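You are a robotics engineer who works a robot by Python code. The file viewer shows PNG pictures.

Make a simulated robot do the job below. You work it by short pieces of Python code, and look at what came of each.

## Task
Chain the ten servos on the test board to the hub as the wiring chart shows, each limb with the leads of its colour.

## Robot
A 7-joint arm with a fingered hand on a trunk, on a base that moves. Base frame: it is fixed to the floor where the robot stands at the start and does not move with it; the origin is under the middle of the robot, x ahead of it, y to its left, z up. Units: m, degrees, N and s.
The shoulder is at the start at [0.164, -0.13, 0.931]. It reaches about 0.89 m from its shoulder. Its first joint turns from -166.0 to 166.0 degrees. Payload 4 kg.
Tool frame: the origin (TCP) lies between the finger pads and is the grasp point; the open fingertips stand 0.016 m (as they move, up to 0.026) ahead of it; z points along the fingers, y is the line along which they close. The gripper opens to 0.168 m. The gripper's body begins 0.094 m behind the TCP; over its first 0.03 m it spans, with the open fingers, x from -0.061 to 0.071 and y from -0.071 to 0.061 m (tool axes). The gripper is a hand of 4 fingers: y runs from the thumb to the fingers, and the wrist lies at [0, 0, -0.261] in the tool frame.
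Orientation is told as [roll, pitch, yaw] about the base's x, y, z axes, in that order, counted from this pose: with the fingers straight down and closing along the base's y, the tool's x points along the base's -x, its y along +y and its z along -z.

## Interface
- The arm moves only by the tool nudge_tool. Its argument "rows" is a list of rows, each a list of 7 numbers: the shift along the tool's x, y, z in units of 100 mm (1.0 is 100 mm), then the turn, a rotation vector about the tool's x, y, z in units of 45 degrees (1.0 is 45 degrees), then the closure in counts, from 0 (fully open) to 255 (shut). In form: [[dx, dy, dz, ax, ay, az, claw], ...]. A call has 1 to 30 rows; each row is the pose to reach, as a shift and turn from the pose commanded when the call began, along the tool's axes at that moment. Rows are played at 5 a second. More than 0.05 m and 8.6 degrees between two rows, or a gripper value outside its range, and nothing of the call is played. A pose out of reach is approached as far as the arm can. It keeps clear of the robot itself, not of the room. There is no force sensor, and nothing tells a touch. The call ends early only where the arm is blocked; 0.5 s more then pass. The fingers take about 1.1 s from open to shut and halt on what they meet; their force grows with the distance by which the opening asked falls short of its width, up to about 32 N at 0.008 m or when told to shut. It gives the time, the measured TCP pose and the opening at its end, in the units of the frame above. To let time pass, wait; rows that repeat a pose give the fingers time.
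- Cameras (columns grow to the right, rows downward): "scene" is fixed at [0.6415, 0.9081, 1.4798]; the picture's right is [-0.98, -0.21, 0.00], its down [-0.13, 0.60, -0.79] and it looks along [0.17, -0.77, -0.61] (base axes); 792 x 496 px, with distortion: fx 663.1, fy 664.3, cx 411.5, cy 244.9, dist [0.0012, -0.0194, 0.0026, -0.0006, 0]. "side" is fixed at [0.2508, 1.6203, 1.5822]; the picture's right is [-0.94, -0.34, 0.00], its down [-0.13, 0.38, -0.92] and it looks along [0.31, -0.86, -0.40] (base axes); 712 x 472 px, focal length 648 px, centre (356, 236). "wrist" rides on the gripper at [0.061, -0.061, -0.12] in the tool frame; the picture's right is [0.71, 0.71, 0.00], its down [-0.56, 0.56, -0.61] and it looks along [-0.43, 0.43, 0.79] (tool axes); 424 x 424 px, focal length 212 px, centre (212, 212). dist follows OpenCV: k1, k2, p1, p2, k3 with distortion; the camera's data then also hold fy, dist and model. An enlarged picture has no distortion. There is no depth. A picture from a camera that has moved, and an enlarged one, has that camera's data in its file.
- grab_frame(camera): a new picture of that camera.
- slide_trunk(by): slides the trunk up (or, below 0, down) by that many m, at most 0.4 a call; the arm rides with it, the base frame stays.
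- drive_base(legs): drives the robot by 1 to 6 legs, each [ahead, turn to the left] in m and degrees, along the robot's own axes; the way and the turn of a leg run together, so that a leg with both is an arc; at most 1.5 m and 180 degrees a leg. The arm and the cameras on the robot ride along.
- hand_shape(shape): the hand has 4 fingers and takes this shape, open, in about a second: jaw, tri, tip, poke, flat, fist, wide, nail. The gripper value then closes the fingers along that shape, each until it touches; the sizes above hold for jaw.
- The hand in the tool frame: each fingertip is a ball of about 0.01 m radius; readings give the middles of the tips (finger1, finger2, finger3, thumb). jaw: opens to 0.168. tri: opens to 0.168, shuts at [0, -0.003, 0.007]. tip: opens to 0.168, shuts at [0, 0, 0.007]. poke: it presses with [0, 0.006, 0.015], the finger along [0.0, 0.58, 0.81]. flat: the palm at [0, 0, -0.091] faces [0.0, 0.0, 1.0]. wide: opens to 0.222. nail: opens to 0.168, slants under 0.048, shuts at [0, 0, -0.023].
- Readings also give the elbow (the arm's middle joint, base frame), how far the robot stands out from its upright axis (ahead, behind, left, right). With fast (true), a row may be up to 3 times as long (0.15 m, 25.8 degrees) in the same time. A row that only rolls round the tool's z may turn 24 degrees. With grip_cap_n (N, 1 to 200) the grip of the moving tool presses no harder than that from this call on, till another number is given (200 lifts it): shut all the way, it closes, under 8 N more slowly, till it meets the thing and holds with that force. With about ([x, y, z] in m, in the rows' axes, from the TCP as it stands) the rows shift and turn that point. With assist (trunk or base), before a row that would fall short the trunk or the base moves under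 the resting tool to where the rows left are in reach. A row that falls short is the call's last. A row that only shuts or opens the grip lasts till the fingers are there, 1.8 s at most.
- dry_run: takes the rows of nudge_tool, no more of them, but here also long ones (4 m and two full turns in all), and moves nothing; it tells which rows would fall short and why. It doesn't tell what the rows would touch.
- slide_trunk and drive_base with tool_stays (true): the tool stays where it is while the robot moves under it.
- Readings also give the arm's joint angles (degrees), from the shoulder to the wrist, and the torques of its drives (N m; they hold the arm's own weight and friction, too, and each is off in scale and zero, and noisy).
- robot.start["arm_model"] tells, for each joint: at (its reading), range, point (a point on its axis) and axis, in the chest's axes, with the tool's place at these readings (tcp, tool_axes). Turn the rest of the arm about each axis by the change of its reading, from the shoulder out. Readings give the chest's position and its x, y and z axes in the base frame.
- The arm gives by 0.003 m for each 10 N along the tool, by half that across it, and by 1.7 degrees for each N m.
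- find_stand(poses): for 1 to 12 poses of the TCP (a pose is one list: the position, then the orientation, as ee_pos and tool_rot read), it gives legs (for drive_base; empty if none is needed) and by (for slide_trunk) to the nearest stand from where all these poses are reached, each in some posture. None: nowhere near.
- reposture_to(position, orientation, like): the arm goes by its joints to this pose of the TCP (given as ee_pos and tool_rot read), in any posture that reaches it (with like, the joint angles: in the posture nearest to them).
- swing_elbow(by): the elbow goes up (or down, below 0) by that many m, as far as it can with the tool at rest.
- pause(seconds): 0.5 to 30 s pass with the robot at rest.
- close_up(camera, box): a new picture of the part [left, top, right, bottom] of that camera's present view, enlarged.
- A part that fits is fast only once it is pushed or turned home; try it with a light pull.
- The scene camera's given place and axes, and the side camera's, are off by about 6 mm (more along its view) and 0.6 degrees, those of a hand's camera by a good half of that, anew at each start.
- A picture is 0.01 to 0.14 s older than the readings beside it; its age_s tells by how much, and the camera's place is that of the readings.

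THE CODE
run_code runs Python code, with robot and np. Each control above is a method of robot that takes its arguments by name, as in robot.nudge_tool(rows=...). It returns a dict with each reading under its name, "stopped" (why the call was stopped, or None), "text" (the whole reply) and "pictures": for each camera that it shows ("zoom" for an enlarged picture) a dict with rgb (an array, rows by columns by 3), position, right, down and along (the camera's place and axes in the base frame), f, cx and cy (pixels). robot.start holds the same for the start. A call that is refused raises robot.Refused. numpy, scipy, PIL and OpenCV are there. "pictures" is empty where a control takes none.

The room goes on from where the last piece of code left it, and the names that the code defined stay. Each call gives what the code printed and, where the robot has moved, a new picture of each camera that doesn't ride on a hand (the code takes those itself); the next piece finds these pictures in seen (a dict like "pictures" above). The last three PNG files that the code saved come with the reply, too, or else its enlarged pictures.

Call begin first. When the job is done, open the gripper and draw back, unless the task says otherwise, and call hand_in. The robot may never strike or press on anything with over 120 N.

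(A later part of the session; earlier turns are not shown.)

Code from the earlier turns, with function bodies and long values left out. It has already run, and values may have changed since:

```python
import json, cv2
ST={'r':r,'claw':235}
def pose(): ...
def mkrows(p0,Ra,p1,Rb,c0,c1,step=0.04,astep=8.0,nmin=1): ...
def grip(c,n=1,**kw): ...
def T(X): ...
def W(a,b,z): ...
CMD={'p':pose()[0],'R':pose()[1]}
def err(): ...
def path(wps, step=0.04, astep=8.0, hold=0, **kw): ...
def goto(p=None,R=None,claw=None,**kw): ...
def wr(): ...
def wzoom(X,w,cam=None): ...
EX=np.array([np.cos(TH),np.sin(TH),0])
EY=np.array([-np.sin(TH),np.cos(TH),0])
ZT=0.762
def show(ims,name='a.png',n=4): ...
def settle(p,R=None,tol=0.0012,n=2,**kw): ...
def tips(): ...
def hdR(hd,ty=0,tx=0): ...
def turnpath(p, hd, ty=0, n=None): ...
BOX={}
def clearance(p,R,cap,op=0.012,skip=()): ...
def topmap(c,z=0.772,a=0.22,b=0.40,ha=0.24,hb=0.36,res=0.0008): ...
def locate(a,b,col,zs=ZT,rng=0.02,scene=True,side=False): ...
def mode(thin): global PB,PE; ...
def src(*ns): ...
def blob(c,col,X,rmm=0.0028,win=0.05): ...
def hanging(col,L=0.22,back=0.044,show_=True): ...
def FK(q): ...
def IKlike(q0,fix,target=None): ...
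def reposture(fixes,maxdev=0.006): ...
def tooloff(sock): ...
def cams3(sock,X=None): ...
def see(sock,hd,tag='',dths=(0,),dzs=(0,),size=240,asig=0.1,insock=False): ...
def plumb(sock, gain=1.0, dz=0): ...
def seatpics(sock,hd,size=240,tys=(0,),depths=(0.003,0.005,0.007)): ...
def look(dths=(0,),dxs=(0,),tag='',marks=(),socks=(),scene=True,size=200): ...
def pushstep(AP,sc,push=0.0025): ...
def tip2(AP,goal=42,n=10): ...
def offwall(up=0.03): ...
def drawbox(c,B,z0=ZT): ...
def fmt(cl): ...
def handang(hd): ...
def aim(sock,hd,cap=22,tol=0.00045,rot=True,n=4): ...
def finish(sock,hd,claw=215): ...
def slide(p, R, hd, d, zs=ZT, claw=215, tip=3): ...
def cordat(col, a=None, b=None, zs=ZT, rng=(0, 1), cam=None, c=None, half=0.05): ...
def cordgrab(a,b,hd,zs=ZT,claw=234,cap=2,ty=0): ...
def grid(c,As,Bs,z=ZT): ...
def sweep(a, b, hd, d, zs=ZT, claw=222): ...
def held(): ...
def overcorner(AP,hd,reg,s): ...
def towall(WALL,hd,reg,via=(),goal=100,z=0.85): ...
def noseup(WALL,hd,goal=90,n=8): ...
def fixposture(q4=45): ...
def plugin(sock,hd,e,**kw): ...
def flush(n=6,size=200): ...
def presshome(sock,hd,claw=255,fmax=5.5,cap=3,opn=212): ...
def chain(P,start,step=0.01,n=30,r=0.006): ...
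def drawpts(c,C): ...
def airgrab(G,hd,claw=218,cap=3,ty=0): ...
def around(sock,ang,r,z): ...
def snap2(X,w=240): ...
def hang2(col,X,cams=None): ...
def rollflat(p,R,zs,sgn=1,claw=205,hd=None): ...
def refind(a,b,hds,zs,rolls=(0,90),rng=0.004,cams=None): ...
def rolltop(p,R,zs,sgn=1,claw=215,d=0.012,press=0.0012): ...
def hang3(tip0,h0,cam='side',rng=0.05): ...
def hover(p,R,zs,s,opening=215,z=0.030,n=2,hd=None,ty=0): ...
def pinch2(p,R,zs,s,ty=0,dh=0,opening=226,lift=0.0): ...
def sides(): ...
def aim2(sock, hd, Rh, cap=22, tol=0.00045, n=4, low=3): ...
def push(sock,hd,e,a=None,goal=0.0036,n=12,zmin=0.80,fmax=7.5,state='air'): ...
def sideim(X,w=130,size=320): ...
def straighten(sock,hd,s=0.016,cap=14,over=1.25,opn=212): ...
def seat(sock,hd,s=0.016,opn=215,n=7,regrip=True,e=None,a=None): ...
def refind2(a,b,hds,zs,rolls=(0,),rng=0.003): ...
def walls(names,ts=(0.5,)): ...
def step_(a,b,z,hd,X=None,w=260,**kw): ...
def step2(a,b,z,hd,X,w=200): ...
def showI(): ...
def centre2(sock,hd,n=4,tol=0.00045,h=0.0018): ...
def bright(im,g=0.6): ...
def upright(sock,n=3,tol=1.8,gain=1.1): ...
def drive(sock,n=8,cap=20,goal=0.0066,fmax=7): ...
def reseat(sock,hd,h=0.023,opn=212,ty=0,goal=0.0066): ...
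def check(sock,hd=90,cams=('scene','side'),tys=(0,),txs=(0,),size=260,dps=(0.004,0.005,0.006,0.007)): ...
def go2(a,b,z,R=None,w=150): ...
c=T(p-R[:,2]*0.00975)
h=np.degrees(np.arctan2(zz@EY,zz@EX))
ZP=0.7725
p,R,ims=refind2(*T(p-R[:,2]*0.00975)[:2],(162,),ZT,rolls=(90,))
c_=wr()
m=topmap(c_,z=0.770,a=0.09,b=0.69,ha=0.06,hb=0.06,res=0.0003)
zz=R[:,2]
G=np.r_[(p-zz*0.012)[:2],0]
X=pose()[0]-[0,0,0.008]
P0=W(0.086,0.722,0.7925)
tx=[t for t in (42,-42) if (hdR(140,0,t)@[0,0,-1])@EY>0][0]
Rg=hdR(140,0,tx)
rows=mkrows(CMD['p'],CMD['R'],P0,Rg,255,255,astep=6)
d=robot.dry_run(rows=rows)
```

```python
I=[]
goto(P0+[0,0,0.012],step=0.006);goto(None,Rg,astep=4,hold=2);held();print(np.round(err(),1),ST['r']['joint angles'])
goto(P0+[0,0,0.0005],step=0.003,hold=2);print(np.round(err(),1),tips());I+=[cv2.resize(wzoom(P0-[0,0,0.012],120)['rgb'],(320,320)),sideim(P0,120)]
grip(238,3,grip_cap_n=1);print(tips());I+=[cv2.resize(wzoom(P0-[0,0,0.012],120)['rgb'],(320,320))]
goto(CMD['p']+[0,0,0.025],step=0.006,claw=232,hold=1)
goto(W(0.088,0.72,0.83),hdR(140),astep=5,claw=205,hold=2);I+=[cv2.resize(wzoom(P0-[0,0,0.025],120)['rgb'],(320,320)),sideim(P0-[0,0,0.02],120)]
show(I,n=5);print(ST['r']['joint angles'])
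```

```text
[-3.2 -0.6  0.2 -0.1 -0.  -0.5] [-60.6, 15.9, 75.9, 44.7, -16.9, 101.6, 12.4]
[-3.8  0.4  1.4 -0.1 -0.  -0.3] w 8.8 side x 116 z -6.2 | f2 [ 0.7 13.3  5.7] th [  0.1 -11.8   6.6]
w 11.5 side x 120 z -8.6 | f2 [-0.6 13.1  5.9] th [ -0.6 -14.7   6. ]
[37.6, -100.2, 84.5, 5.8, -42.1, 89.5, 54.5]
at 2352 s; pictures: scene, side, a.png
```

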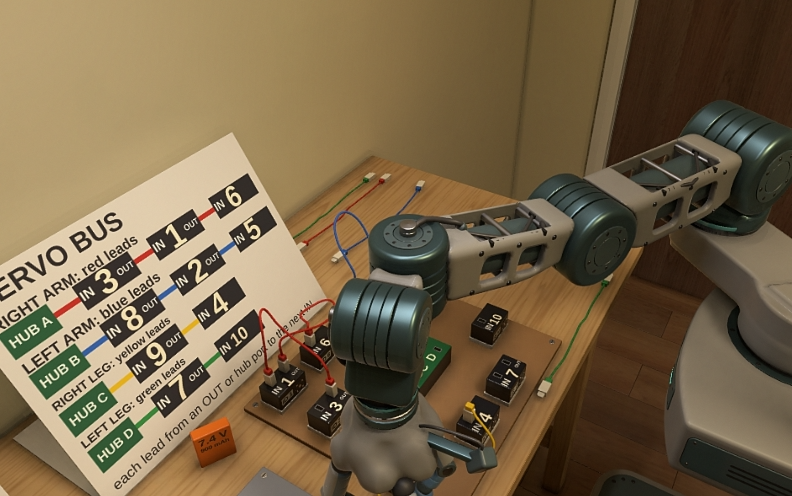

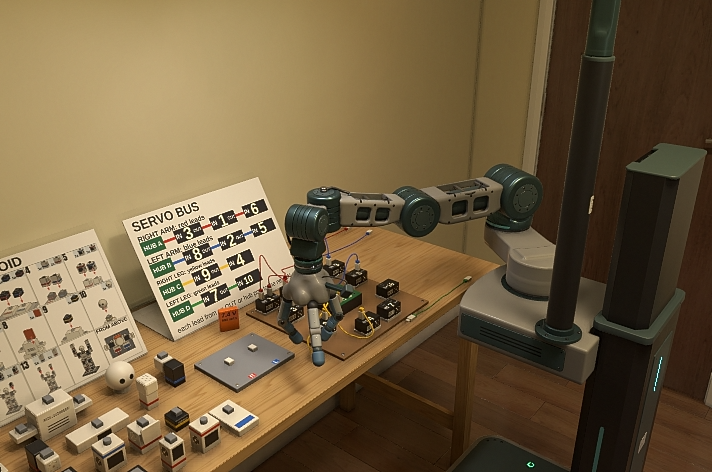

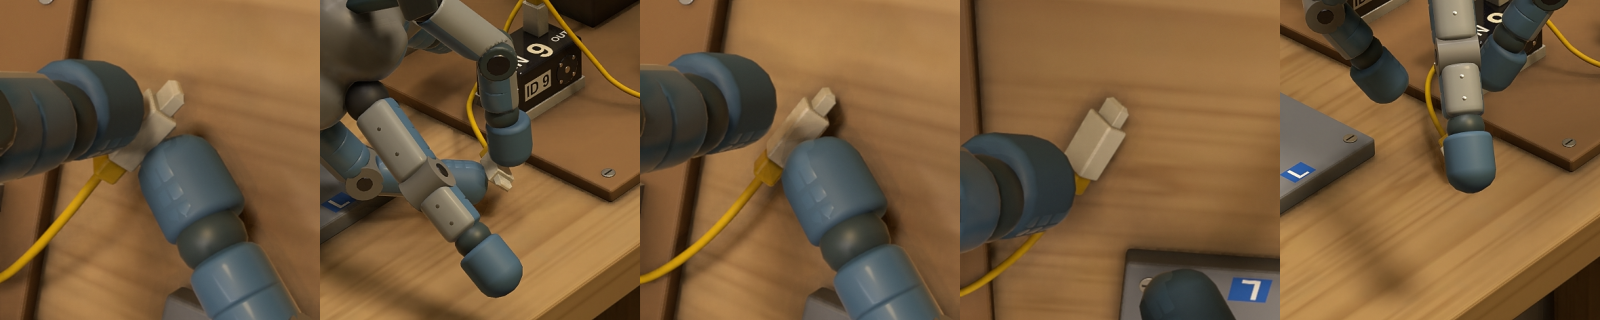

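```python
def fixposture(q4=55):
    while abs(ST['r']['joint angles'][4])>4:
        q5=ST['r']['joint angles'][4];reposture([{4:float(np.sign(q5)*max(0,abs(q5)-22))}])
    for i in range(6):
        if ST['r']['joint angles'][3]>=q4-4: break
        reposture([{4:0,3:min(q4+3,ST['r']['joint angles'][3]+14)}])
goto(CMD['p']+[0,0,0.015]);fixposture(50)
settle(W(0.085,0.712,0.825),hdR(150),claw=200);ST['hd']=150
mode(False);p,R,ims=locate(0.08,0.712,'yellow',rng=0.02,scene=False,side=True)
c=T(p-R[:,2]*0.00975);zz=R[:,2];h=np.degrees(np.arctan2(zz@EY,zz@EX))
p,R,ims=refind2(c[0],c[1],(h,),ZT,rolls=(0,90))
show([cv2.resize(i,(320,320)) for i in ims]+[sideim(W(0.13,0.67,0.78),150)])
for dh in (-10,-5,0,5): print(dh,fmt(clearance(np.r_[(p-zz*0.014)[:2],ZT+0.0155],hdR(h+dh),1,0.02)))
```

```text
00000000000003} [  42.  -106.9   80.9    9.8  -19.7   89.    34.8] res 0.00 dev 1.2
   -> [37.3, -99.9, 81.5, 8.7, -41.7, 89.5, 54.5] None [ 0.7  1.   0.5  0.   0.3 -0. ] 6564.3
{4: -19.700000000000003} [  42.  -106.9   80.9    9.8  -19.7   89.    34.8] res 0.00 dev 1.2
   -> [37.3, -99.9, 81.5, 8.7, -41.7, 89.5, 54.5] None [ 0.7  1.   0.5 -0.   0.3  0. ] 6565.1
{4: -19.700000000000003} [  42.  -106.9   80.9    9.8  -19.7   89.    34.8] res 0.00 dev 1.2
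   -> [37.3, -99.9, 81.5, 8.7, -41.7, 89.5, 54.5] None [ 0.7  1.   0.5  0.   0.2 -0. ] 6565.9
{4: -19.700000000000003} [  42.  -106.9   80.9    9.8  -19.7   89.    34.8] res 0.00 dev 1.2
   -> [37.3, -99.9, 81.5, 8.7, -41.7, 89.5, 54.5] None [ 0.7  1.   0.5 -0.   0.2  0. ] 6566.7
{4: -19.700000000000003} [  42.  -106.9   80.9    9.8  -19.7   89.    34.8] res 0.00 dev 1.2
   -> [37.3, -99.9, 81.5, 8.7, -41.7, 89.5, 54.5] None [ 0.7  1.   0.5 -0.   0.2  0. ] 6567.5
{4: -19.700000000000003} [  42.  -106.9   80.9    9.8  -19.7   89.    34.8] res 0.00 dev 1.2
   -> [37.3, -99.9, 81.5, 8.7, -41.7, 89.5, 54.5] None [ 0.7  1.   0.5 -0.   0.2  0. ] 6568.3
{4: -19.700000000000003} [  42.  -106.9   80.9    9.8  -19.7   89.    34.8] res 0.00 dev 1.2
   -> [37.3, -99.9, 81.5, 8.7, -41.7, 89.5, 54.5] None [ 0.7  1.   0.5 -0.   0.2  0. ] 6569.1
{4: -19.700000000000003} [  42.  -106.9   80.9    9.8  -19.7   89.    34.8] res 0.00 dev 1.2
   -> [37.3, -99.9, 81.5, 8.7, -41.7, 89.5, 54.5] None [ 0.7  1.   0.5 -0.1  0.3 -0.1] 6569.9
{4: -19.700000000000003} [  42.  -106.9   80.9    9.8  -19.7   89.    34.8] res 0.00 dev 1.2
   -> [37.3, -99.9, 81.5, 8.7, -41.7, 89.5, 54.5] None [ 0.7  1.   0.5  0.   0.3 -0. ] 6570.7
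{4: -19.700000000000003} [  42.  -106.9   80.9    9.8  -19.7   89.    34.8] res 0.00 dev 1.2
   -> [37.3, -99.9, 81.6, 8.7, -41.7, 89.5, 54.5] None [ 0.7  1.   0.5  0.   0.3 -0. ] 6571.5
{4: -19.700000000000003} [  42.  -106.9   81.     9.8  -19.7   89.    34.8] res 0.00 dev 1.2
   -> [37.3, -99.9, 81.6, 8.7, -41.7, 89.5, 54.5] None [ 0.7  1.   0.5  0.   0.3 -0. ] 6572.3
{4: -19.700000000000003} [  42.  -106.9   81.     9.8  -19.7   89.    34.8] res 0.00 dev 1.2
   -> [37.3, -99.9, 81.6, 8.7, -41.7, 89.5, 54.5] None [ 0.7  1.   0.5  0.   0.3 -0. ] 6573.1
{4: -19.700000000000003} [  42.  -106.9   81.     9.8  -19.7   89.    34.8] res 0.00 dev 1.2
   -> [37.3, -99.9, 81.5, 8.7, -41.7, 89.5, 54.5] None [ 0.7  1.   0.5  0.   0.3 -0. ] 6573.9
{4: -19.700000000000003} [  42.  -106.9   80.9    9.8  -19.7   89.    34.8] res 0.00 dev 1.2
   -> [37.3, -99.9, 81.5, 8.7, -41.7, 89.5, 54.5] None [ 0.7  1.   0.5  0.   0.3 -0. ] 6574.7
{4: -19.700000000000003} [  42.  -106.9   80.9    9.8  -19.7   89.    34.8] res 0.00 dev 1.2
   -> [37.3, -99.9, 81.5, 8.7, -41.7, 89.5, 54.5] None [ 0.7  1.   0.5  0.   0.3 -0. ] 6575.5
{4: -19.700000000000003} [  42.  -106.9   80.9    9.8  -19.7   89.    34.8] res 0.00 dev 1.2
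   -> [37.3, -99.9, 81.5, 8.7, -41.7, 89.5, 54.5] None [ 0.7  1.   0.5  0.   0.3 -0. ] 6576.3
{4: -19.700000000000003} [  42.  -106.9   80.9    9.8  -19.7   89.    34.8] res 0.00 dev 1.2
   -> [37.3, -99.9, 81.5, 8.7, -41.7, 89.5, 54.5] None [ 0.7  1.   0.5  0.   0.3 -0. ] 6577.1
{4: -19.700000000000003} [  42.  -106.9   80.9    9.8  -19.7   89.    34.8] res 0.00 dev 1.2
   -> [37.3, -99.9, 81.5, 8.7, -41.7, 89.5, 54.5] None [ 0.7  1.   0.5  0.   0.3 -0. ] 6577.9
{4: -19.700000000000003} [  42.  -106.9   80.9    9.8  -19.7   89.    34.8] res 0.00 dev 1.2
   -> [37.3, -99.9, 81.5, 8.7, -41.7, 89.5, 54.5] None [ 0.7  1.   0.5  0.   0.3 -0. ] 6578.7
{4: -19.700000000000003} [  42.  -106.9   80.9    9.8  -19.7   89.    34.8] res 0.00 dev 1.2
   -> [37.3, -99.9, 81.5, 8.7, -41.7, 89.5, 54.5] None [ 0.7  1.   0.5  0.   0.3 -0. ] 6579.5
{4: -19.700000000000003} [  42.  -106.9   80.9    9.8  -19.7   89.    34.8] res 0.00 dev 1.2
   -> [37.3, -99.9, 81.5, 8.7, -41.7, 89.5, 54.5] None [ 0.7  1.   0.5  0.   0.3 -0. ] 6580.3
{4: -19.700000000000003} [  42.  -106.9   80.9    9.8  -19.7   89.    34.8] res 0.00 dev 1.2
   -> [37.3, -99.9, 81.5, 8.7, -41.7, 89.5, 54.5] None [ 0.7  1.   0.5  0.1  0.3 -0.1] 6581.1
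{4: -19.700000000000003} [  42.  -106.9   80.9    9.8  -19.7   89.    34.8] res 0.00 dev 1.2
   -> [37.3, -99.9, 81.5, 8.7, -41.7, 89.5, 54.5] None [ 0.7  1.   0.5 -0.   0.3  0. ] 6581.9
{4: -19.700000000000003} [  42.  -106.9   80.9    9.8  -19.7   89.    34.8] res 0.00 dev 1.2
   -> [37.3, -99.9, 81.6, 8.7, -41.7, 89.5, 54.5] None [ 0.7  1.   0.5 -0.   0.3  0. ] 6582.7
{4: -19.700000000000003} [  42.  -106.9   81.     9.8  -19.7   89.    34.8] res 0.00 dev 1.2
   -> [37.3, -99.9, 81.6, 8.7, -41.7, 89.5, 54.5] None [ 0.7  1.   0.5 -0.   0.3  0. ] 6583.5
{4: -19.700000000000003} [  42.  -106.9   81.     9.8  -19.7   89.    34.8] res 0.00 dev 1.2
   -> [37.3, -99.9, 81.5, 8.7, -41.7, 89.5, 54.5] None [ 0.7  1.   0.5 -0.   0.3  0. ] 6584.3
{4: -19.700000000000003} [  42.  -106.9   80.9    9.8  -19.7   89.    34.8] res 0.00 dev 1.2
   -> [37.3, -99.9, 81.5, 8.7, -41.7, 89.5, 54.5] None [ 0.7  1.   0.5 -0.   0.3  0. ] 6585.1
{4: -19.700000000000003} [  42.  -106.9   80.9    9.8  -19.7   89.    34.8] res 0.00 dev 1.2
   -> [37.3, -99.9, 81.5, 8.7, -41.7, 89.5, 54.5] None [ 0.7  1.   0.5 -0.1  0.3 -0. ] 6585.9
{4: -19.700000000000003} [  42.  -106.9   80.9    9.8  -19.7   89.    34.8] res 0.00 dev 1.2
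   -> [37.3, -99.9, 81.5, 8.7, -41.7, 89.5, 54.5] None [ 0.7  1.   0.5 -0.1  0.3 -0. ] 6586.7
{4: -19.700000000000003} [  42.  -106.9   80.9    9.8  -19.7   89.    34.8] res 0.00 dev 1.2
   -> [37.3, -99.9, 81.5, 8.7, -41.7, 89.5, 54.5] None [ 0.7  1.   0.5  0.   0.3 -0. ] 6587.5
{4: -19.700000000000003} [  42.  -106.9   80.9    9.8  -19.7   89.    34.8] res 0.00 dev 1.2
   -> [37.3, -99.9, 81.5, 8.7, -41.7, 89.5, 54.5] None [ 0.7  1.   0.5  0.   0.3 -0. ] 6588.3
{4: -19.700000000000003} [  42.  -106.9   80.9    9.8  -19.7   89.    34.8] res 0.00 dev 1.2
   -> [37.3, -99.9, 81.5, 8.7, -41.7, 89.5, 54.5] None [ 0.7  1.   0.5 -0.1  0.3  0.2] 6589.1
{4: -19.700000000000003} [  42.  -106.9   80.9    9.8  -19.7   89.    34.8] res 0.00 dev 1.2
   -> [37.3, -99.9, 81.5, 8.7, -41.7, 89.5, 54.5] None [ 0.7  1.   0.5 -0.1  0.3  0.2] 6589.9
{4: -19.700000000000003} [  42.  -106.9   80.9    9.8  -19.7   89.    34.8] res 0.00 dev 1.2
   -> [37.3, -99.9, 81.5, 8.7, -41.7, 89.5, 54.5] None [ 0.7  1.   0.5 -0.1  0.3  0.2] 6590.7
{4: -19.700000000000003} [  42.  -106.9   80.9    9.8  -19.7   89.    34.8] res 0.00 dev 1.2
   -> [37.3, -99.9, 81.5, 8.7, -41.7, 89.5, 54.5] None [ 0.7  1.   0.5 -0.1  0.3  0.2] 6591.5
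{4: -19.700000000000003} [  42.  -106.9   80.9    9.8  -19.7   89.    34.8] res 0.00 dev 1.2
   -> [37.3, -99.9, 81.5, 8.7, -41.7, 89.5, 54.5] None [ 0.7  1.   0.5 -0.1  0.3  0.2] 6592.3
{4: -19.700000000000003} [  42.  -106.9   80.9    9.8  -19.7   89.    34.8] res 0.00 dev 1.2
   -> [37.3, -99.9, 81.5, 8.7, -41.7, 89.5, 54.5] None [ 0.7  1.   0.5 -0.1  0.3  0.2] 6593.1
{4: -19.700000000000003} [  42.  -106.9   80.9    9.8  -19.7   89.    34.8] res 0.00 dev 1.2
   -> [37.3, -99.9, 81.6, 8.7, -41.7, 89.5, 54.5] None [ 0.7  1.   0.5 -0.1  0.3  0.2] 6593.9
{4: -19.700000000000003} [  42.  -106.9   81.     9.8  -19.7   89.    34.8] res 0.00 dev 1.2
Traceback (most recent call last):
  File "code294", line 8, in <module>
    goto(CMD['p']+[0,0,0.015]);fixposture(50)
                               ~~~~~~~~~~^^^^
  File "code294", line 4, in fixposture
    q5=ST['r']['joint angles'][4];reposture([{4:float(np.sign(q5)*max(0,abs(q5)-22))}])
                                  ~~~~~~~~~^^^^^^^^^^^^^^^^^^^^^^^^^^^^^^^^^^^^^^^^^^^^
  File "code129", line 14, in reposture
    r=upd(robot.reposture_to(position=[float(x) for x in p],orientation=[float(x) for x in rpyof(R)],like=[float(x) for x in qq]));print('   ->',r['joint angles'],r['stopped'],np.round(err(),1),r['time'])
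          ~~~~~~~~~~~~~~~~~~^^^^^^^^^^^^^^^^^^^^^^^^^^^^^^^^^^^^^^^^^^^^^^^^^^^^^^^^^^^^^^^^^^^^^^^^^^^^^^^^^^^^^^^^^^^^^^^^^^^^^
<run_path>.BrokenOff: this piece has run for an hour
at 6595 s; pictures: scene, side
```

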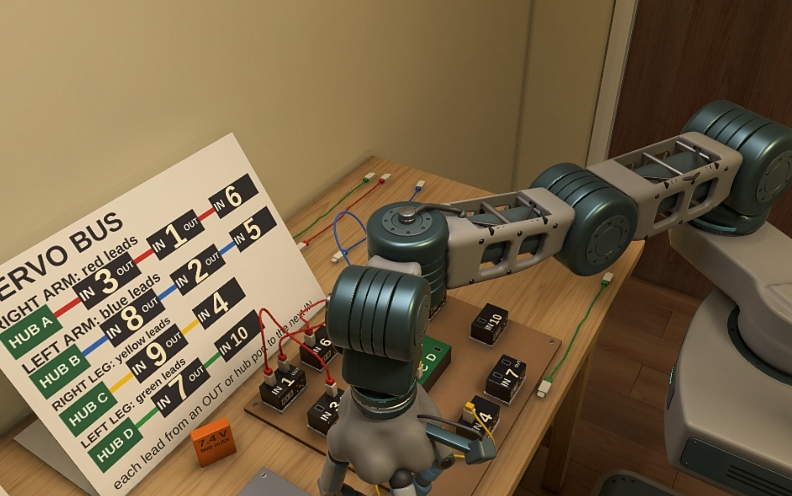

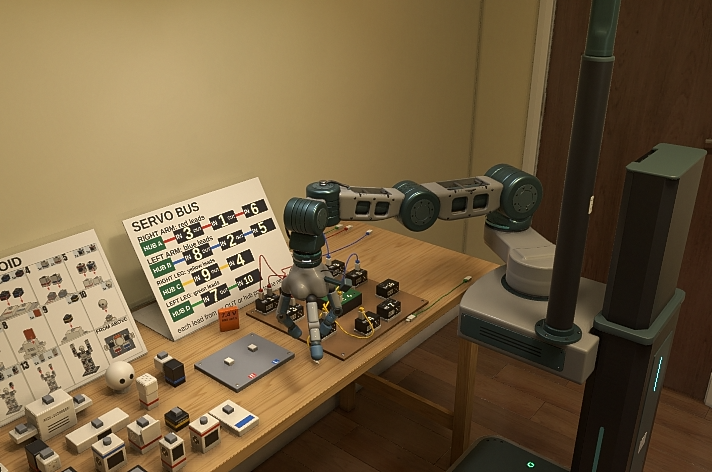

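```python
def fixposture(q4=55):
    if abs(ST['r']['joint angles'][4])>4: reposture([{4:0,3:max(20,ST['r']['joint angles'][3])}],maxdev=0.012)
    for i in range(4):
        if ST['r']['joint angles'][3]>=q4-4: break
        reposture([{4:0,3:min(q4+3,ST['r']['joint angles'][3]+14)}])
goto(CMD['p']+[0,0,0.015],hold=1);fixposture(50)
print(ST['r']['joint angles']);show([sideim(W(0.13,0.67,0.78),150)])
```

```text
{4: 0, 3: 20} [  42.9 -110.5   74.1   20.     0.    86.1   17.8] res 0.33 dev 5.8
   -> [43.4, -110.7, 77.1, 18.7, -0.8, 84.4, 18.5] None [ 0.6  0.4 -0.7  0.3  0.1  0.1] 6596.9
{4: 0, 3: 32.7} [  41.1 -108.8   69.8   32.7   -0.    77.7   18.1] res 0.22 dev 1.0
   -> [40.8, -108.5, 70.4, 34.4, 0.0, 75.3, 18.1] None [ 0.5  0.9 -0.6  0.1  0.   0. ] 6598.1
{4: 0, 3: 48.4} [  35.3 -103.4   63.    48.4   -0.    68.7   18.6] res 0.00 dev 1.0
   -> [35.0, -103.3, 63.0, 49.2, 0.0, 67.9, 18.5] None [-0.6 -0.   0.3  0.1  0.   0. ] 6599.4
[35.0, -103.3, 63.0, 49.2, 0.0, 67.9, 18.5]
at 6599 s; pictures: scene, side, a.png
```

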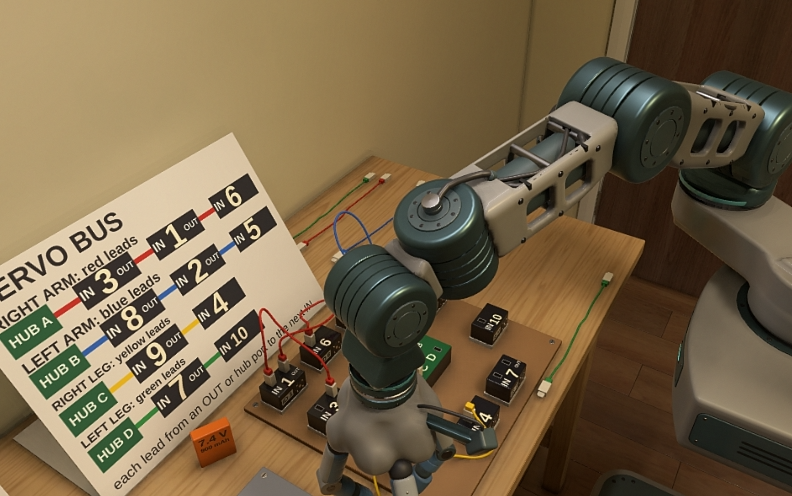

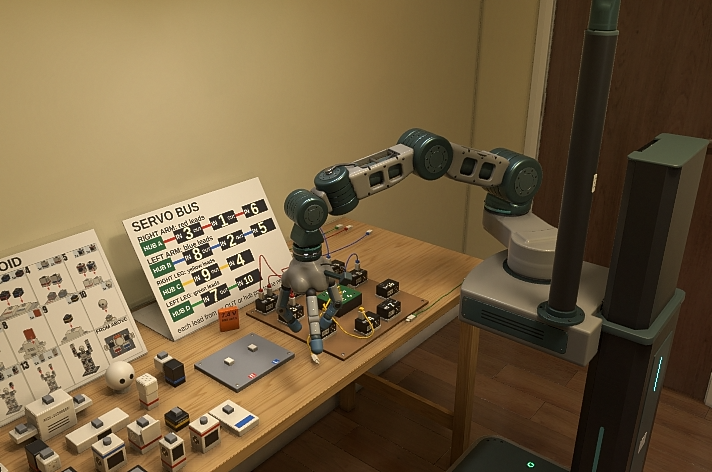

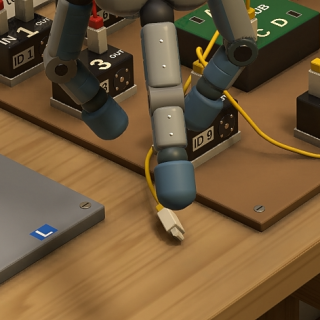

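```python
settle(W(0.085,0.712,0.825),hdR(150),claw=200);ST['hd']=150
mode(False);p,R,ims=locate(0.08,0.712,'yellow',rng=0.02,scene=False,side=True)
c=T(p-R[:,2]*0.00975);zz=R[:,2];h=np.degrees(np.arctan2(zz@EY,zz@EX))
p,R,ims=refind2(c[0],c[1],(h,),ZT,rolls=(0,90))
show([cv2.resize(i,(320,320)) for i in ims]+[sideim(W(0.13,0.67,0.78),150),cv2.resize(wr()['rgb'],(320,320))])
BOX['board']=(0.033,0.352,0.325,0.676,0.770)
for dh in (-10,-5,0,5): print(dh,fmt(clearance(np.r_[(p-zz*0.014)[:2],ZT+0.0155],hdR(h+dh),1,0.02)))
```

```text
guess 1.61 0.0824 0.7132 156
centre [0.0809 0.7142 0.7676] heading 151.3 down 9.2 widthaxis az -102.2 el -60.4 [145]
centre [0.0803 0.714  0.7689] heading 152.2 down 6.7 widthaxis az -104.8 el -62.6 [134, 55]
-10 {'rear': (5.4, 's9'), 'pinch': (13.2, 'plate'), 'front': (15.8, 'table')}
-5 {'rear': (7.8, 'board'), 'pinch': (15.0, 'plate'), 'front': (15.8, 'table')}
0 {'rear': (7.8, 'board'), 'pinch': (16.9, 'plate'), 'front': (15.8, 'table')}
5 {'rear': (7.8, 'board'), 'pinch': (18.9, 'plate'), 'front': (15.8, 'table')}
at 6601 s; pictures: scene, side, a.png
```

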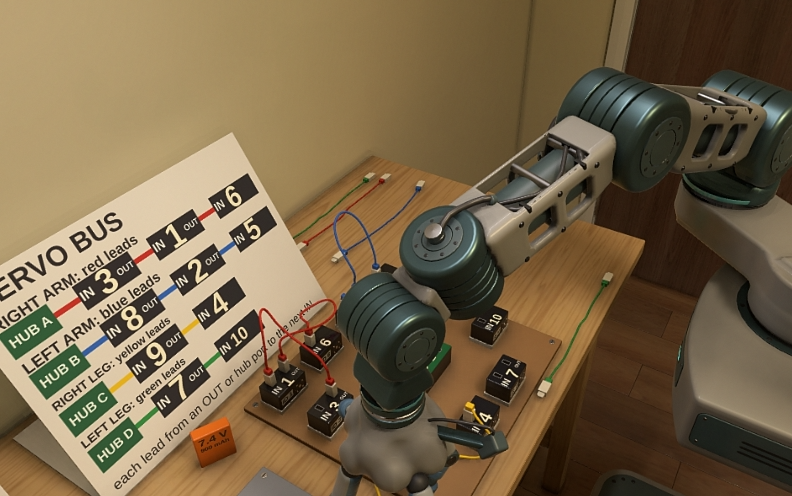

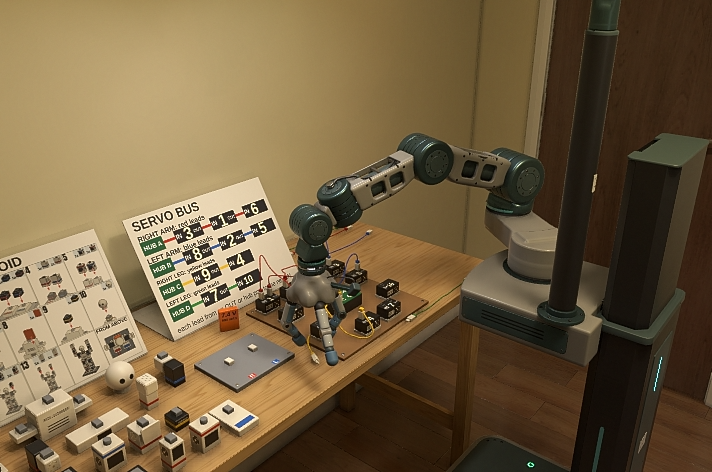

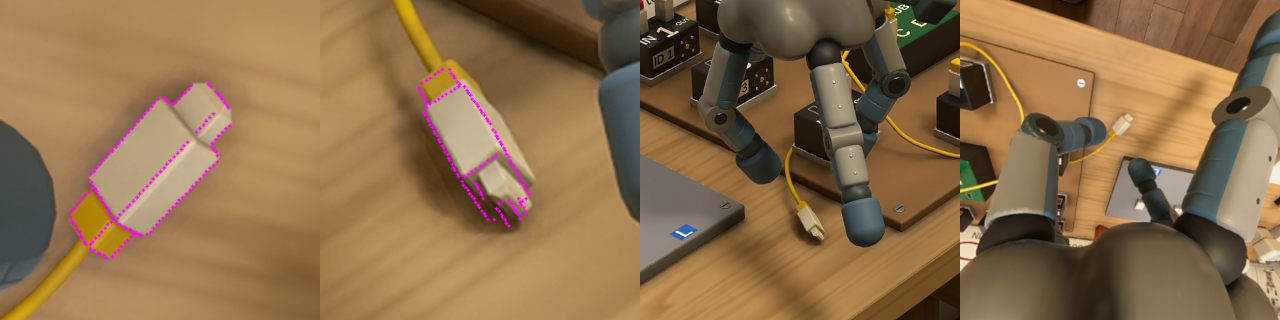

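```python
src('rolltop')
hd=152;ST['hd']=hd;Rg=hdR(hd);Y=Rg[:,1];C=p-R[:,2]*0.010;C[2]=0
settle(C+Y*0.018+[0,0,0.805],Rg,claw=222,tol=0.001,step=0.008,grip_cap_n=1)
ft=np.array(ST['r']['fingertips']['thumb'] if isinstance(ST['r']['fingertips'],dict) else ST['r']['fingertips'][3]);print(ft,tips())
```

```text
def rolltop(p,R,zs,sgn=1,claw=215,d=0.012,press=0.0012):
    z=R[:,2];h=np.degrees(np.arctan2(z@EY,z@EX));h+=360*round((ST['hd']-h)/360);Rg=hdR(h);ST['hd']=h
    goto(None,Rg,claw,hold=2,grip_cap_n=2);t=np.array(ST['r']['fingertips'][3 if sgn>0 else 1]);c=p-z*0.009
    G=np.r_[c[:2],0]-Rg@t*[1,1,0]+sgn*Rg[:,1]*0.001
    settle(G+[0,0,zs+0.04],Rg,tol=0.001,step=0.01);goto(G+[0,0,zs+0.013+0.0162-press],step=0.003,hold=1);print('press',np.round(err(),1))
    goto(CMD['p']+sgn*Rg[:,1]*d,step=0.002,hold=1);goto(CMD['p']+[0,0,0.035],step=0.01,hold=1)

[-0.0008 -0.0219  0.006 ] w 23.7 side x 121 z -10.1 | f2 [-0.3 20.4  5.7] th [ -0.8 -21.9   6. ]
at 6605 s; pictures: scene, side
```

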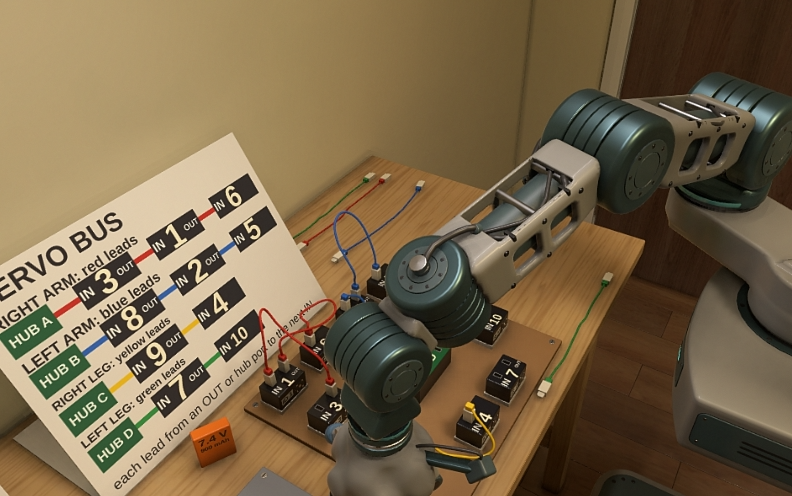

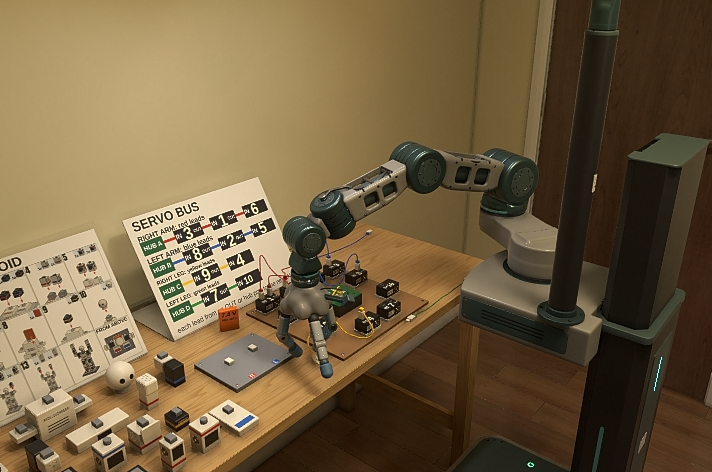

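```python
I=[];Xp=C+[0,0,0.768]
def pk(): I.append(cv2.resize(wzoom(Xp,90)['rgb'],(280,280)))
P1=C+Y*0.0185
goto(P1+[0,0,0.7915],step=0.003,hold=1);print(np.round(err(),1));pk()
for dy,z in ((0.004,0.7905),(0.008,0.7885),(0.011,0.7865),(0.012,0.785)):
    goto(P1+Y*dy+[0,0,z],step=0.002,hold=1);print(np.round(err(),1));pk()
goto(CMD['p']+[0,0,0.03],step=0.008,claw=205);settle(C+Y*0.01+[0,0,0.82]);pk()
c=T(C+Y*0.008);p,R,ims=refind2(c[0],c[1],(152,),ZT,rolls=(0,45,90),rng=0.004)
show(I+[cv2.resize(i,(280,280)) for i in ims],n=4)
```

```text
[-1.2  0.8 -0.7 -0.  -0.2 -0.2]
[-1.2  0.9 -0.7 -0.  -0.2 -0.2]
[-2.1  0.3 -3.2  0.2 -0.3 -0.1]
[-1.1  0.4 -3.   0.2 -0.3 -0.1]
[-1.9  0.2 -2.   0.1 -0.3 -0.1]
centre [0.0853 0.7185 0.7661] heading 149.9 down 8.1 widthaxis az 59.7 el -1.5 [76, 63]
at 6617 s; pictures: scene, side, a.png
```

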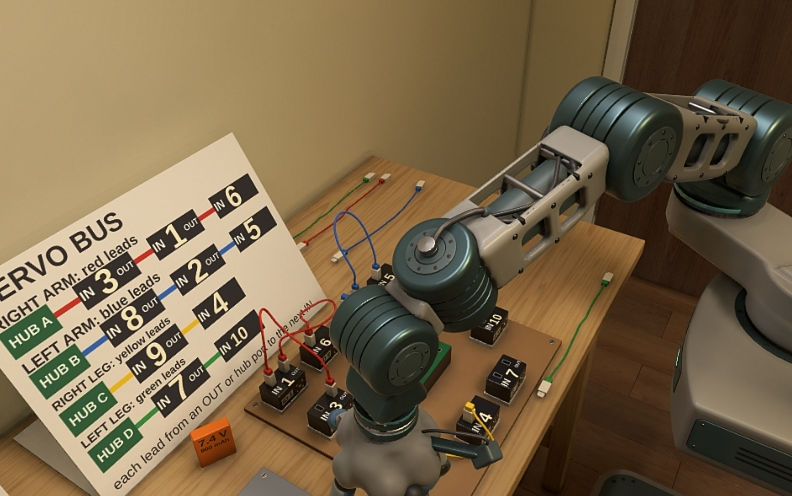

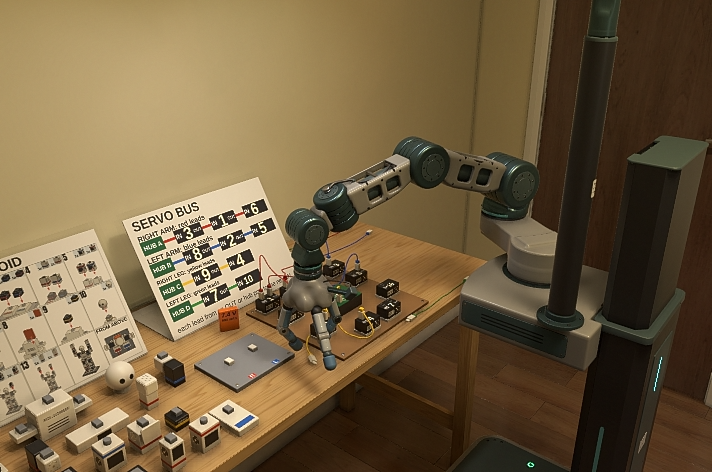

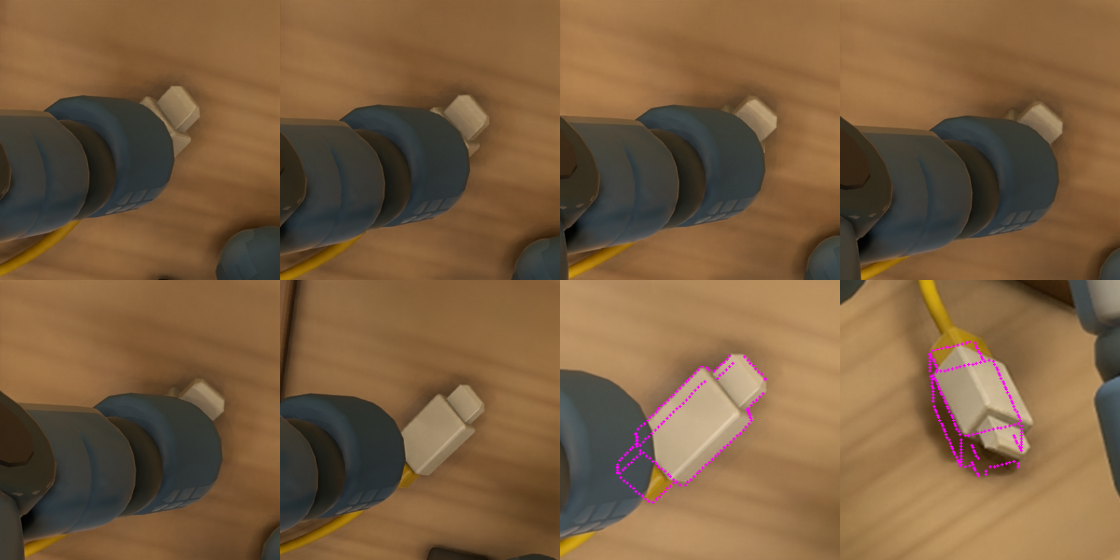

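```python
settle(C+Y*0.004-Rg[:,0]*0.004+[0,0,0.815],claw=200)
c=T(C+Y*0.005);p,R,ims=refind2(c[0],c[1],(150,),ZT,rolls=(45,-45,60,-60,30,-30),rng=0.003)
show([cv2.resize(i,(320,320)) for i in ims])
Cc=p-R[:,2]*0.013
cs=[(sx,sy,Cc+R[:,0]*sx*0.004+R[:,1]*sy*0.0064) for sx in (-1,1) for sy in (-1,1)]
for sx,sy,X_ in cs: print(sx,sy,'lat %.1f h %.1f'%((X_-Cc)@Y*1000,(X_[2]-ZT)*1000))
```

```text
centre [0.0852 0.7179 0.7681] heading 150.5 down 7.1 widthaxis az 65.9 el 37.1 [135, 134]
-1 -1 lat -2.7 h -0.5
-1 1 lat 7.5 h 7.2
1 -1 lat -7.5 h 5.8
1 1 lat 2.7 h 13.5
at 6618 s; pictures: scene, side, a.png
```

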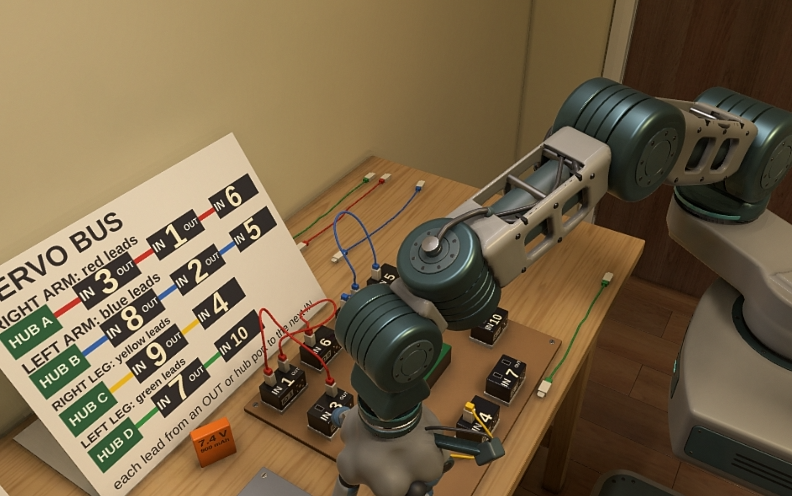

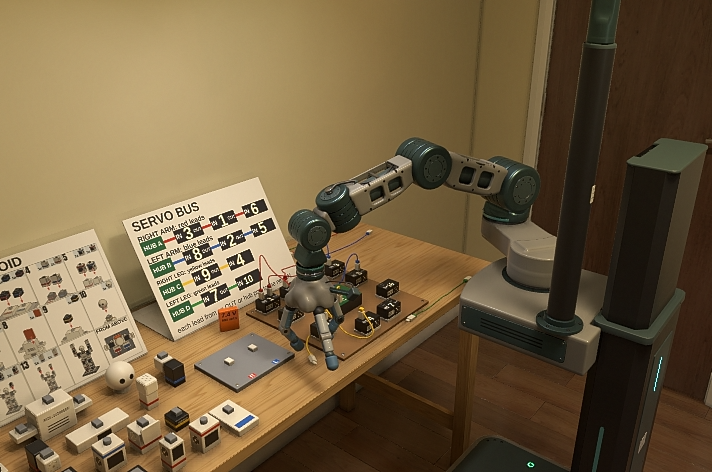

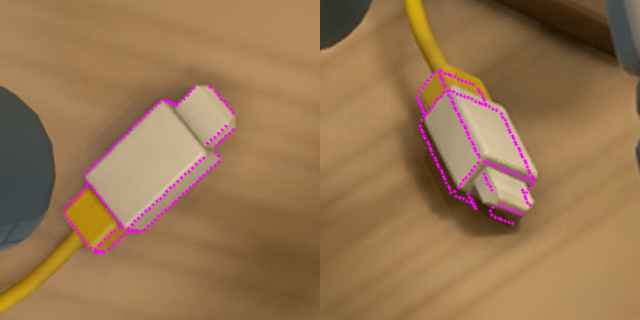

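```python
s=0.014;hd=150.5;ST['hd']=hd;Rg=hdR(hd);Y=Rg[:,1];G=np.r_[(p-R[:,2]*s)[:2],0];I=[];Xp=G+[0,0,0.768]
settle(G+Y*(0.006-0.016)+[0,0,ZT+0.036],Rg,claw=235,tol=0.0008,n=3,step=0.006,grip_cap_n=1)
y2=ST['r']['fingertips'][1][1];print(tips(),np.round(err(),1));pk()
for lat,h_ in ((6,24),(8,20.5),(10,17.8),(14,16.8),(17,14.5),(19,11),(19.3,9)):
    goto(G+Y*(lat/1000-y2)+[0,0,ZT+h_/1000+0.006],step=0.002,hold=1);print(lat,h_,np.round(err()[:3],1),tips());pk()
goto(CMD['p']+[0,0,0.0008],hold=1);grip(255,3,grip_cap_n=1);print(tips());pk()
show(I,n=5)
```

```text
w 13.7 side x 124 z -12.1 | f2 [ 0.1 16.6  6.1] th [  0.2 -16.4   6.1] [-0.3 -1.5 -0.4 -0.3 -0.   0.1]
6 24 [-0.2  0.8  1.7] w 13.7 side x 124 z -12.1 | f2 [ 0.1 16.6  6.1] th [  0.2 -16.4   6.1]
8 20.5 [ 0.7 -0.4 -0.2] w 13.7 side x 124 z -12.1 | f2 [ 0.1 16.6  6.1] th [  0.2 -16.4   6.1]
10 17.8 [ 0.1  0.8 -0.2] w 12.3 side x 124 z -12.1 | f2 [ 0.1 16.3  7.2] th [  0.2 -16.4   6.1]
14 16.8 [ 0.9 -0.2  1.3] w 11.9 side x 124 z -12.1 | f2 [ 0.1 16.3  7.2] th [  0.2 -16.4   6.1]
17 14.5 [0.5 0.1 0.1] w 11.9 side x 124 z -12.1 | f2 [ 0.1 16.3  7.2] th [  0.2 -16.4   6.1]
19 11 [ 0.3 -0.6  0.3] w 11.9 side x 124 z -12.1 | f2 [ 0.1 16.3  7.2] th [  0.2 -16.4   6.1]
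19.3 9 [ 1.  -0.7  0.7] w 12.1 side x 124 z -12.1 | f2 [ 0.1 16.3  7.2] th [  0.2 -16.4   6.1]
w 7.4 side x 122 z -11.0 | f2 [ 0.1 14.6  7.1] th [  0.  -13.3   7. ]
at 6631 s; pictures: scene, side, a.png
```

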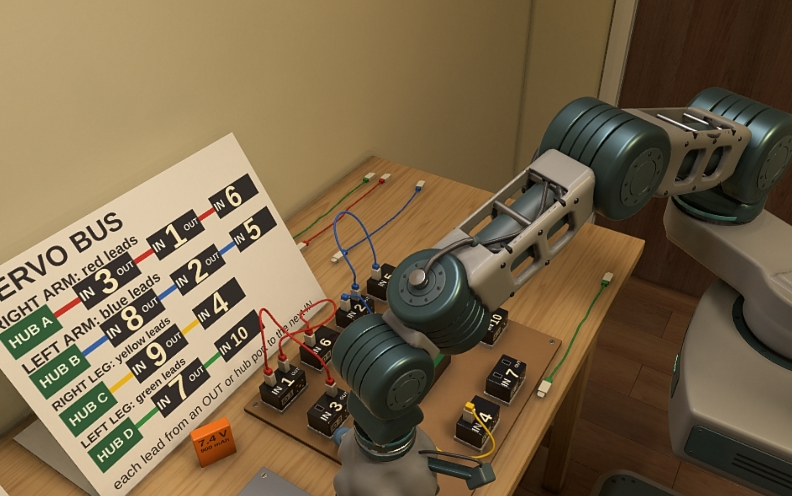

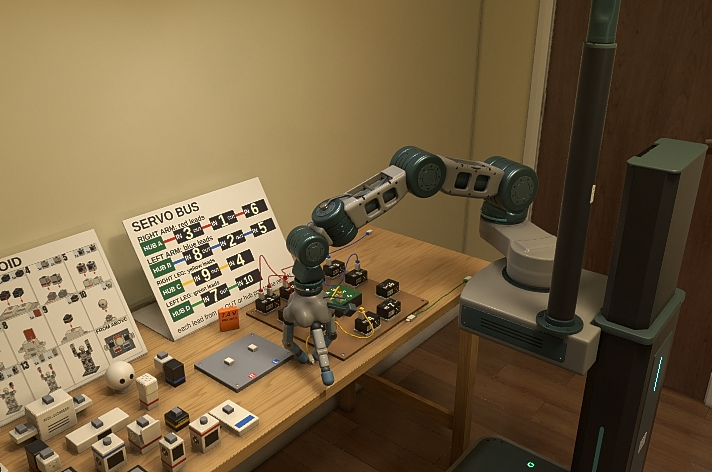

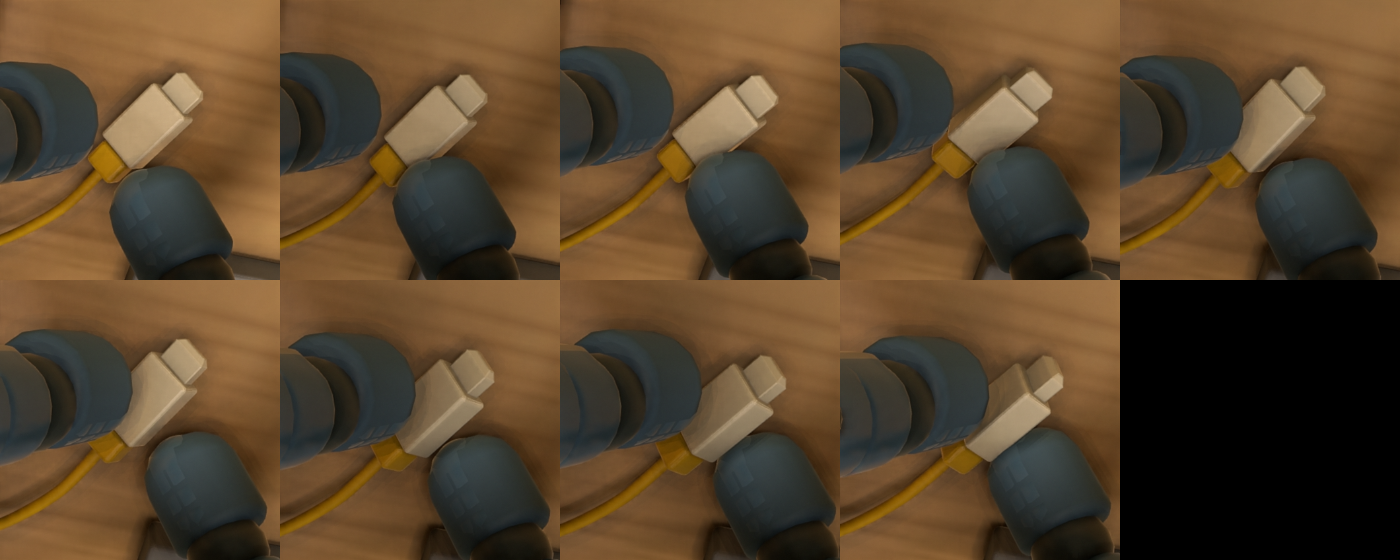

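```python
grip(255,2,grip_cap_n=2);goto(CMD['p']+[0,0,0.015],step=0.004,hold=1);held();print(tips())
I=[];X=W(0.16,0.64,0.82)
def step3(a,b,z,hd,X,w=170):
    path(turnpath(W(a,b,z),hd),step=0.008,astep=4,hold=1)
    I.append([cv2.resize(wzoom(pose()[0]+pose()[1]@[-0.03,0,0.03],330)['rgb'],(320,320)),sideim(X,w)]);held()
try:
    step3(0.12,0.725,0.83,130,X)
    step3(0.17,0.715,0.865,105,X)
    step3(0.185,0.665,0.885,115,X)
    step3(0.15,0.655,0.868,135,X)
    step3(0.112,0.657,0.842,138,X)
finally: showI()
print(ST['r']['joint angles'])
```

```text
w 7.5 side x 120 z -9.4 | f2 [-0.9 12.6  5.9] th [ -0.3 -11.7   7.1]
[43.0, -105.3, 54.0, 63.6, -0.1, 62.6, 14.6]
at 6642 s; pictures: scene, side, a.png
```

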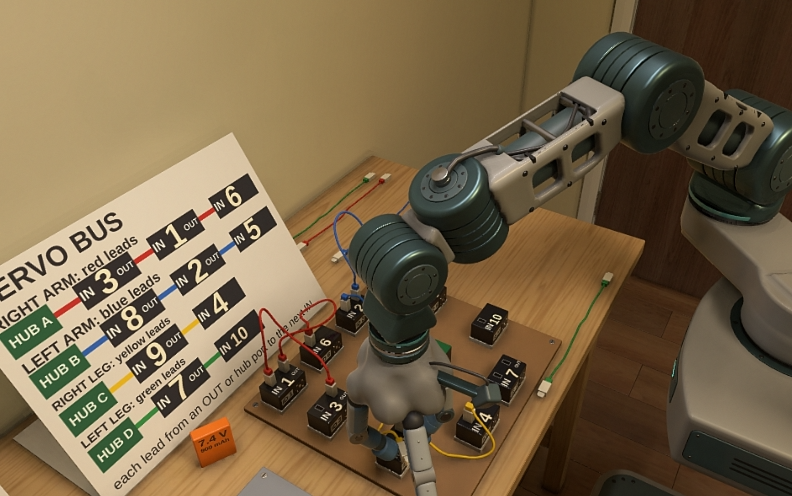

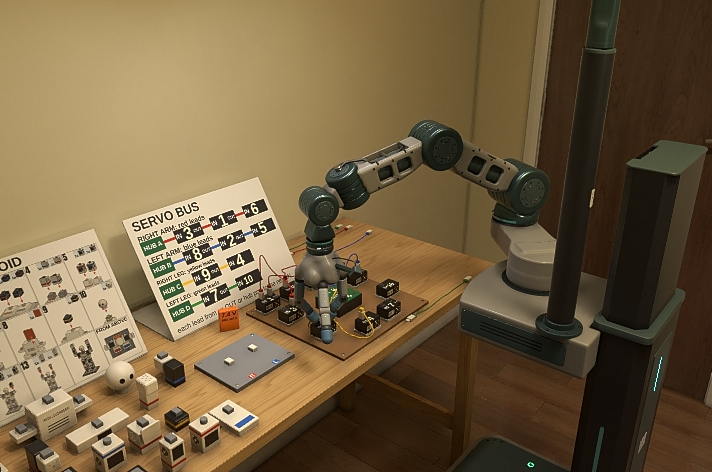

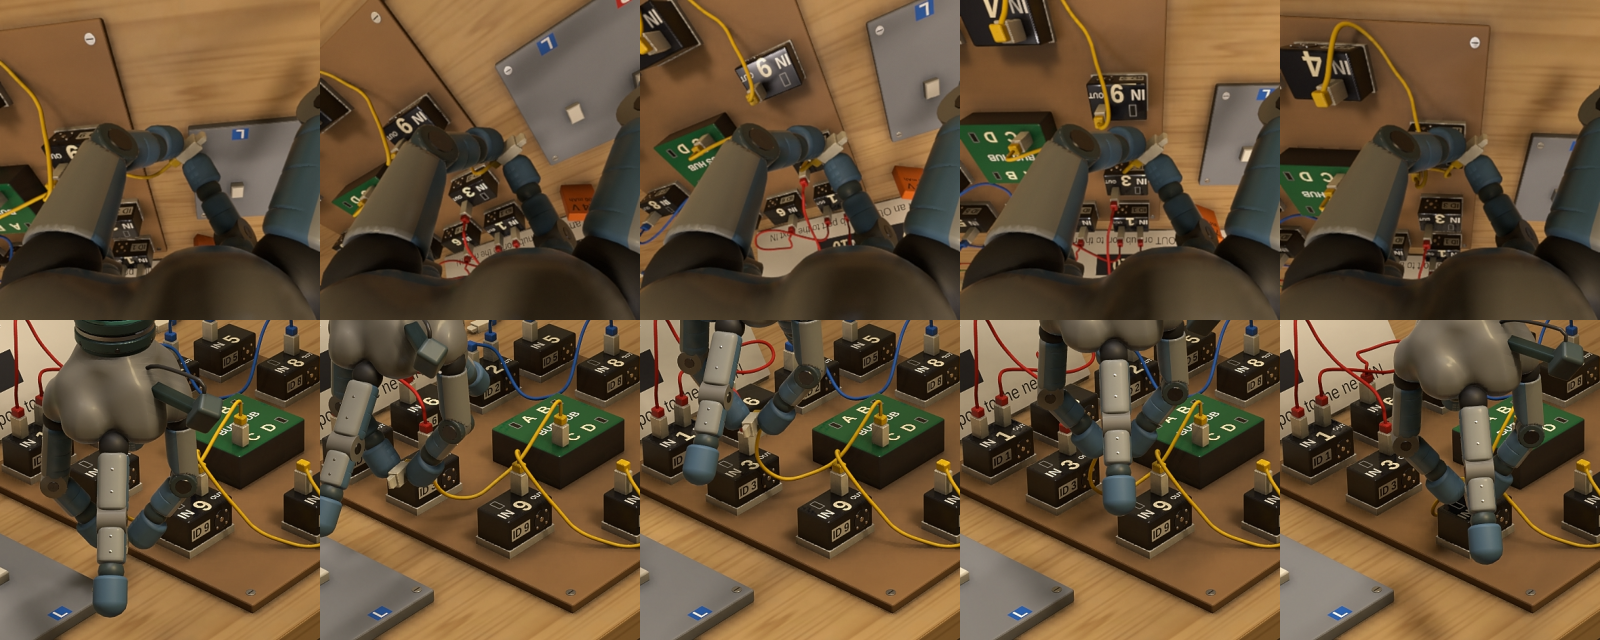

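```python
I=[]
step3(0.15,0.655,0.868,135,X);step3(0.17,0.70,0.86,105,X);step3(0.166,0.745,0.825,98,X)
goto(W(0.164,0.754,ZP+0.019),step=0.006,hold=1);held();print(tips())
grip(232,2,grip_cap_n=1);grip(218,1);goto(CMD['p']+[0,0,0.035],step=0.01,claw=202,hold=2)
p,R,ims=refind2(0.164,0.757,(98,),ZP,rolls=(0,90,45,-45),rng=0.004)
show([cv2.resize(i,(320,320)) for i in ims]+[sideim(W(0.17,0.68,0.79),170)])
```

```text
w 6.8 side x 120 z -9.4 | f2 [-0.1 12.8  6.5] th [ -0.3 -11.7   7.1]
centre [0.168  0.7535 0.7776] heading 104.7 down -5.2 widthaxis az 14.6 el 1.4 [87, 88]
at 6653 s; pictures: scene, side, a.png
```

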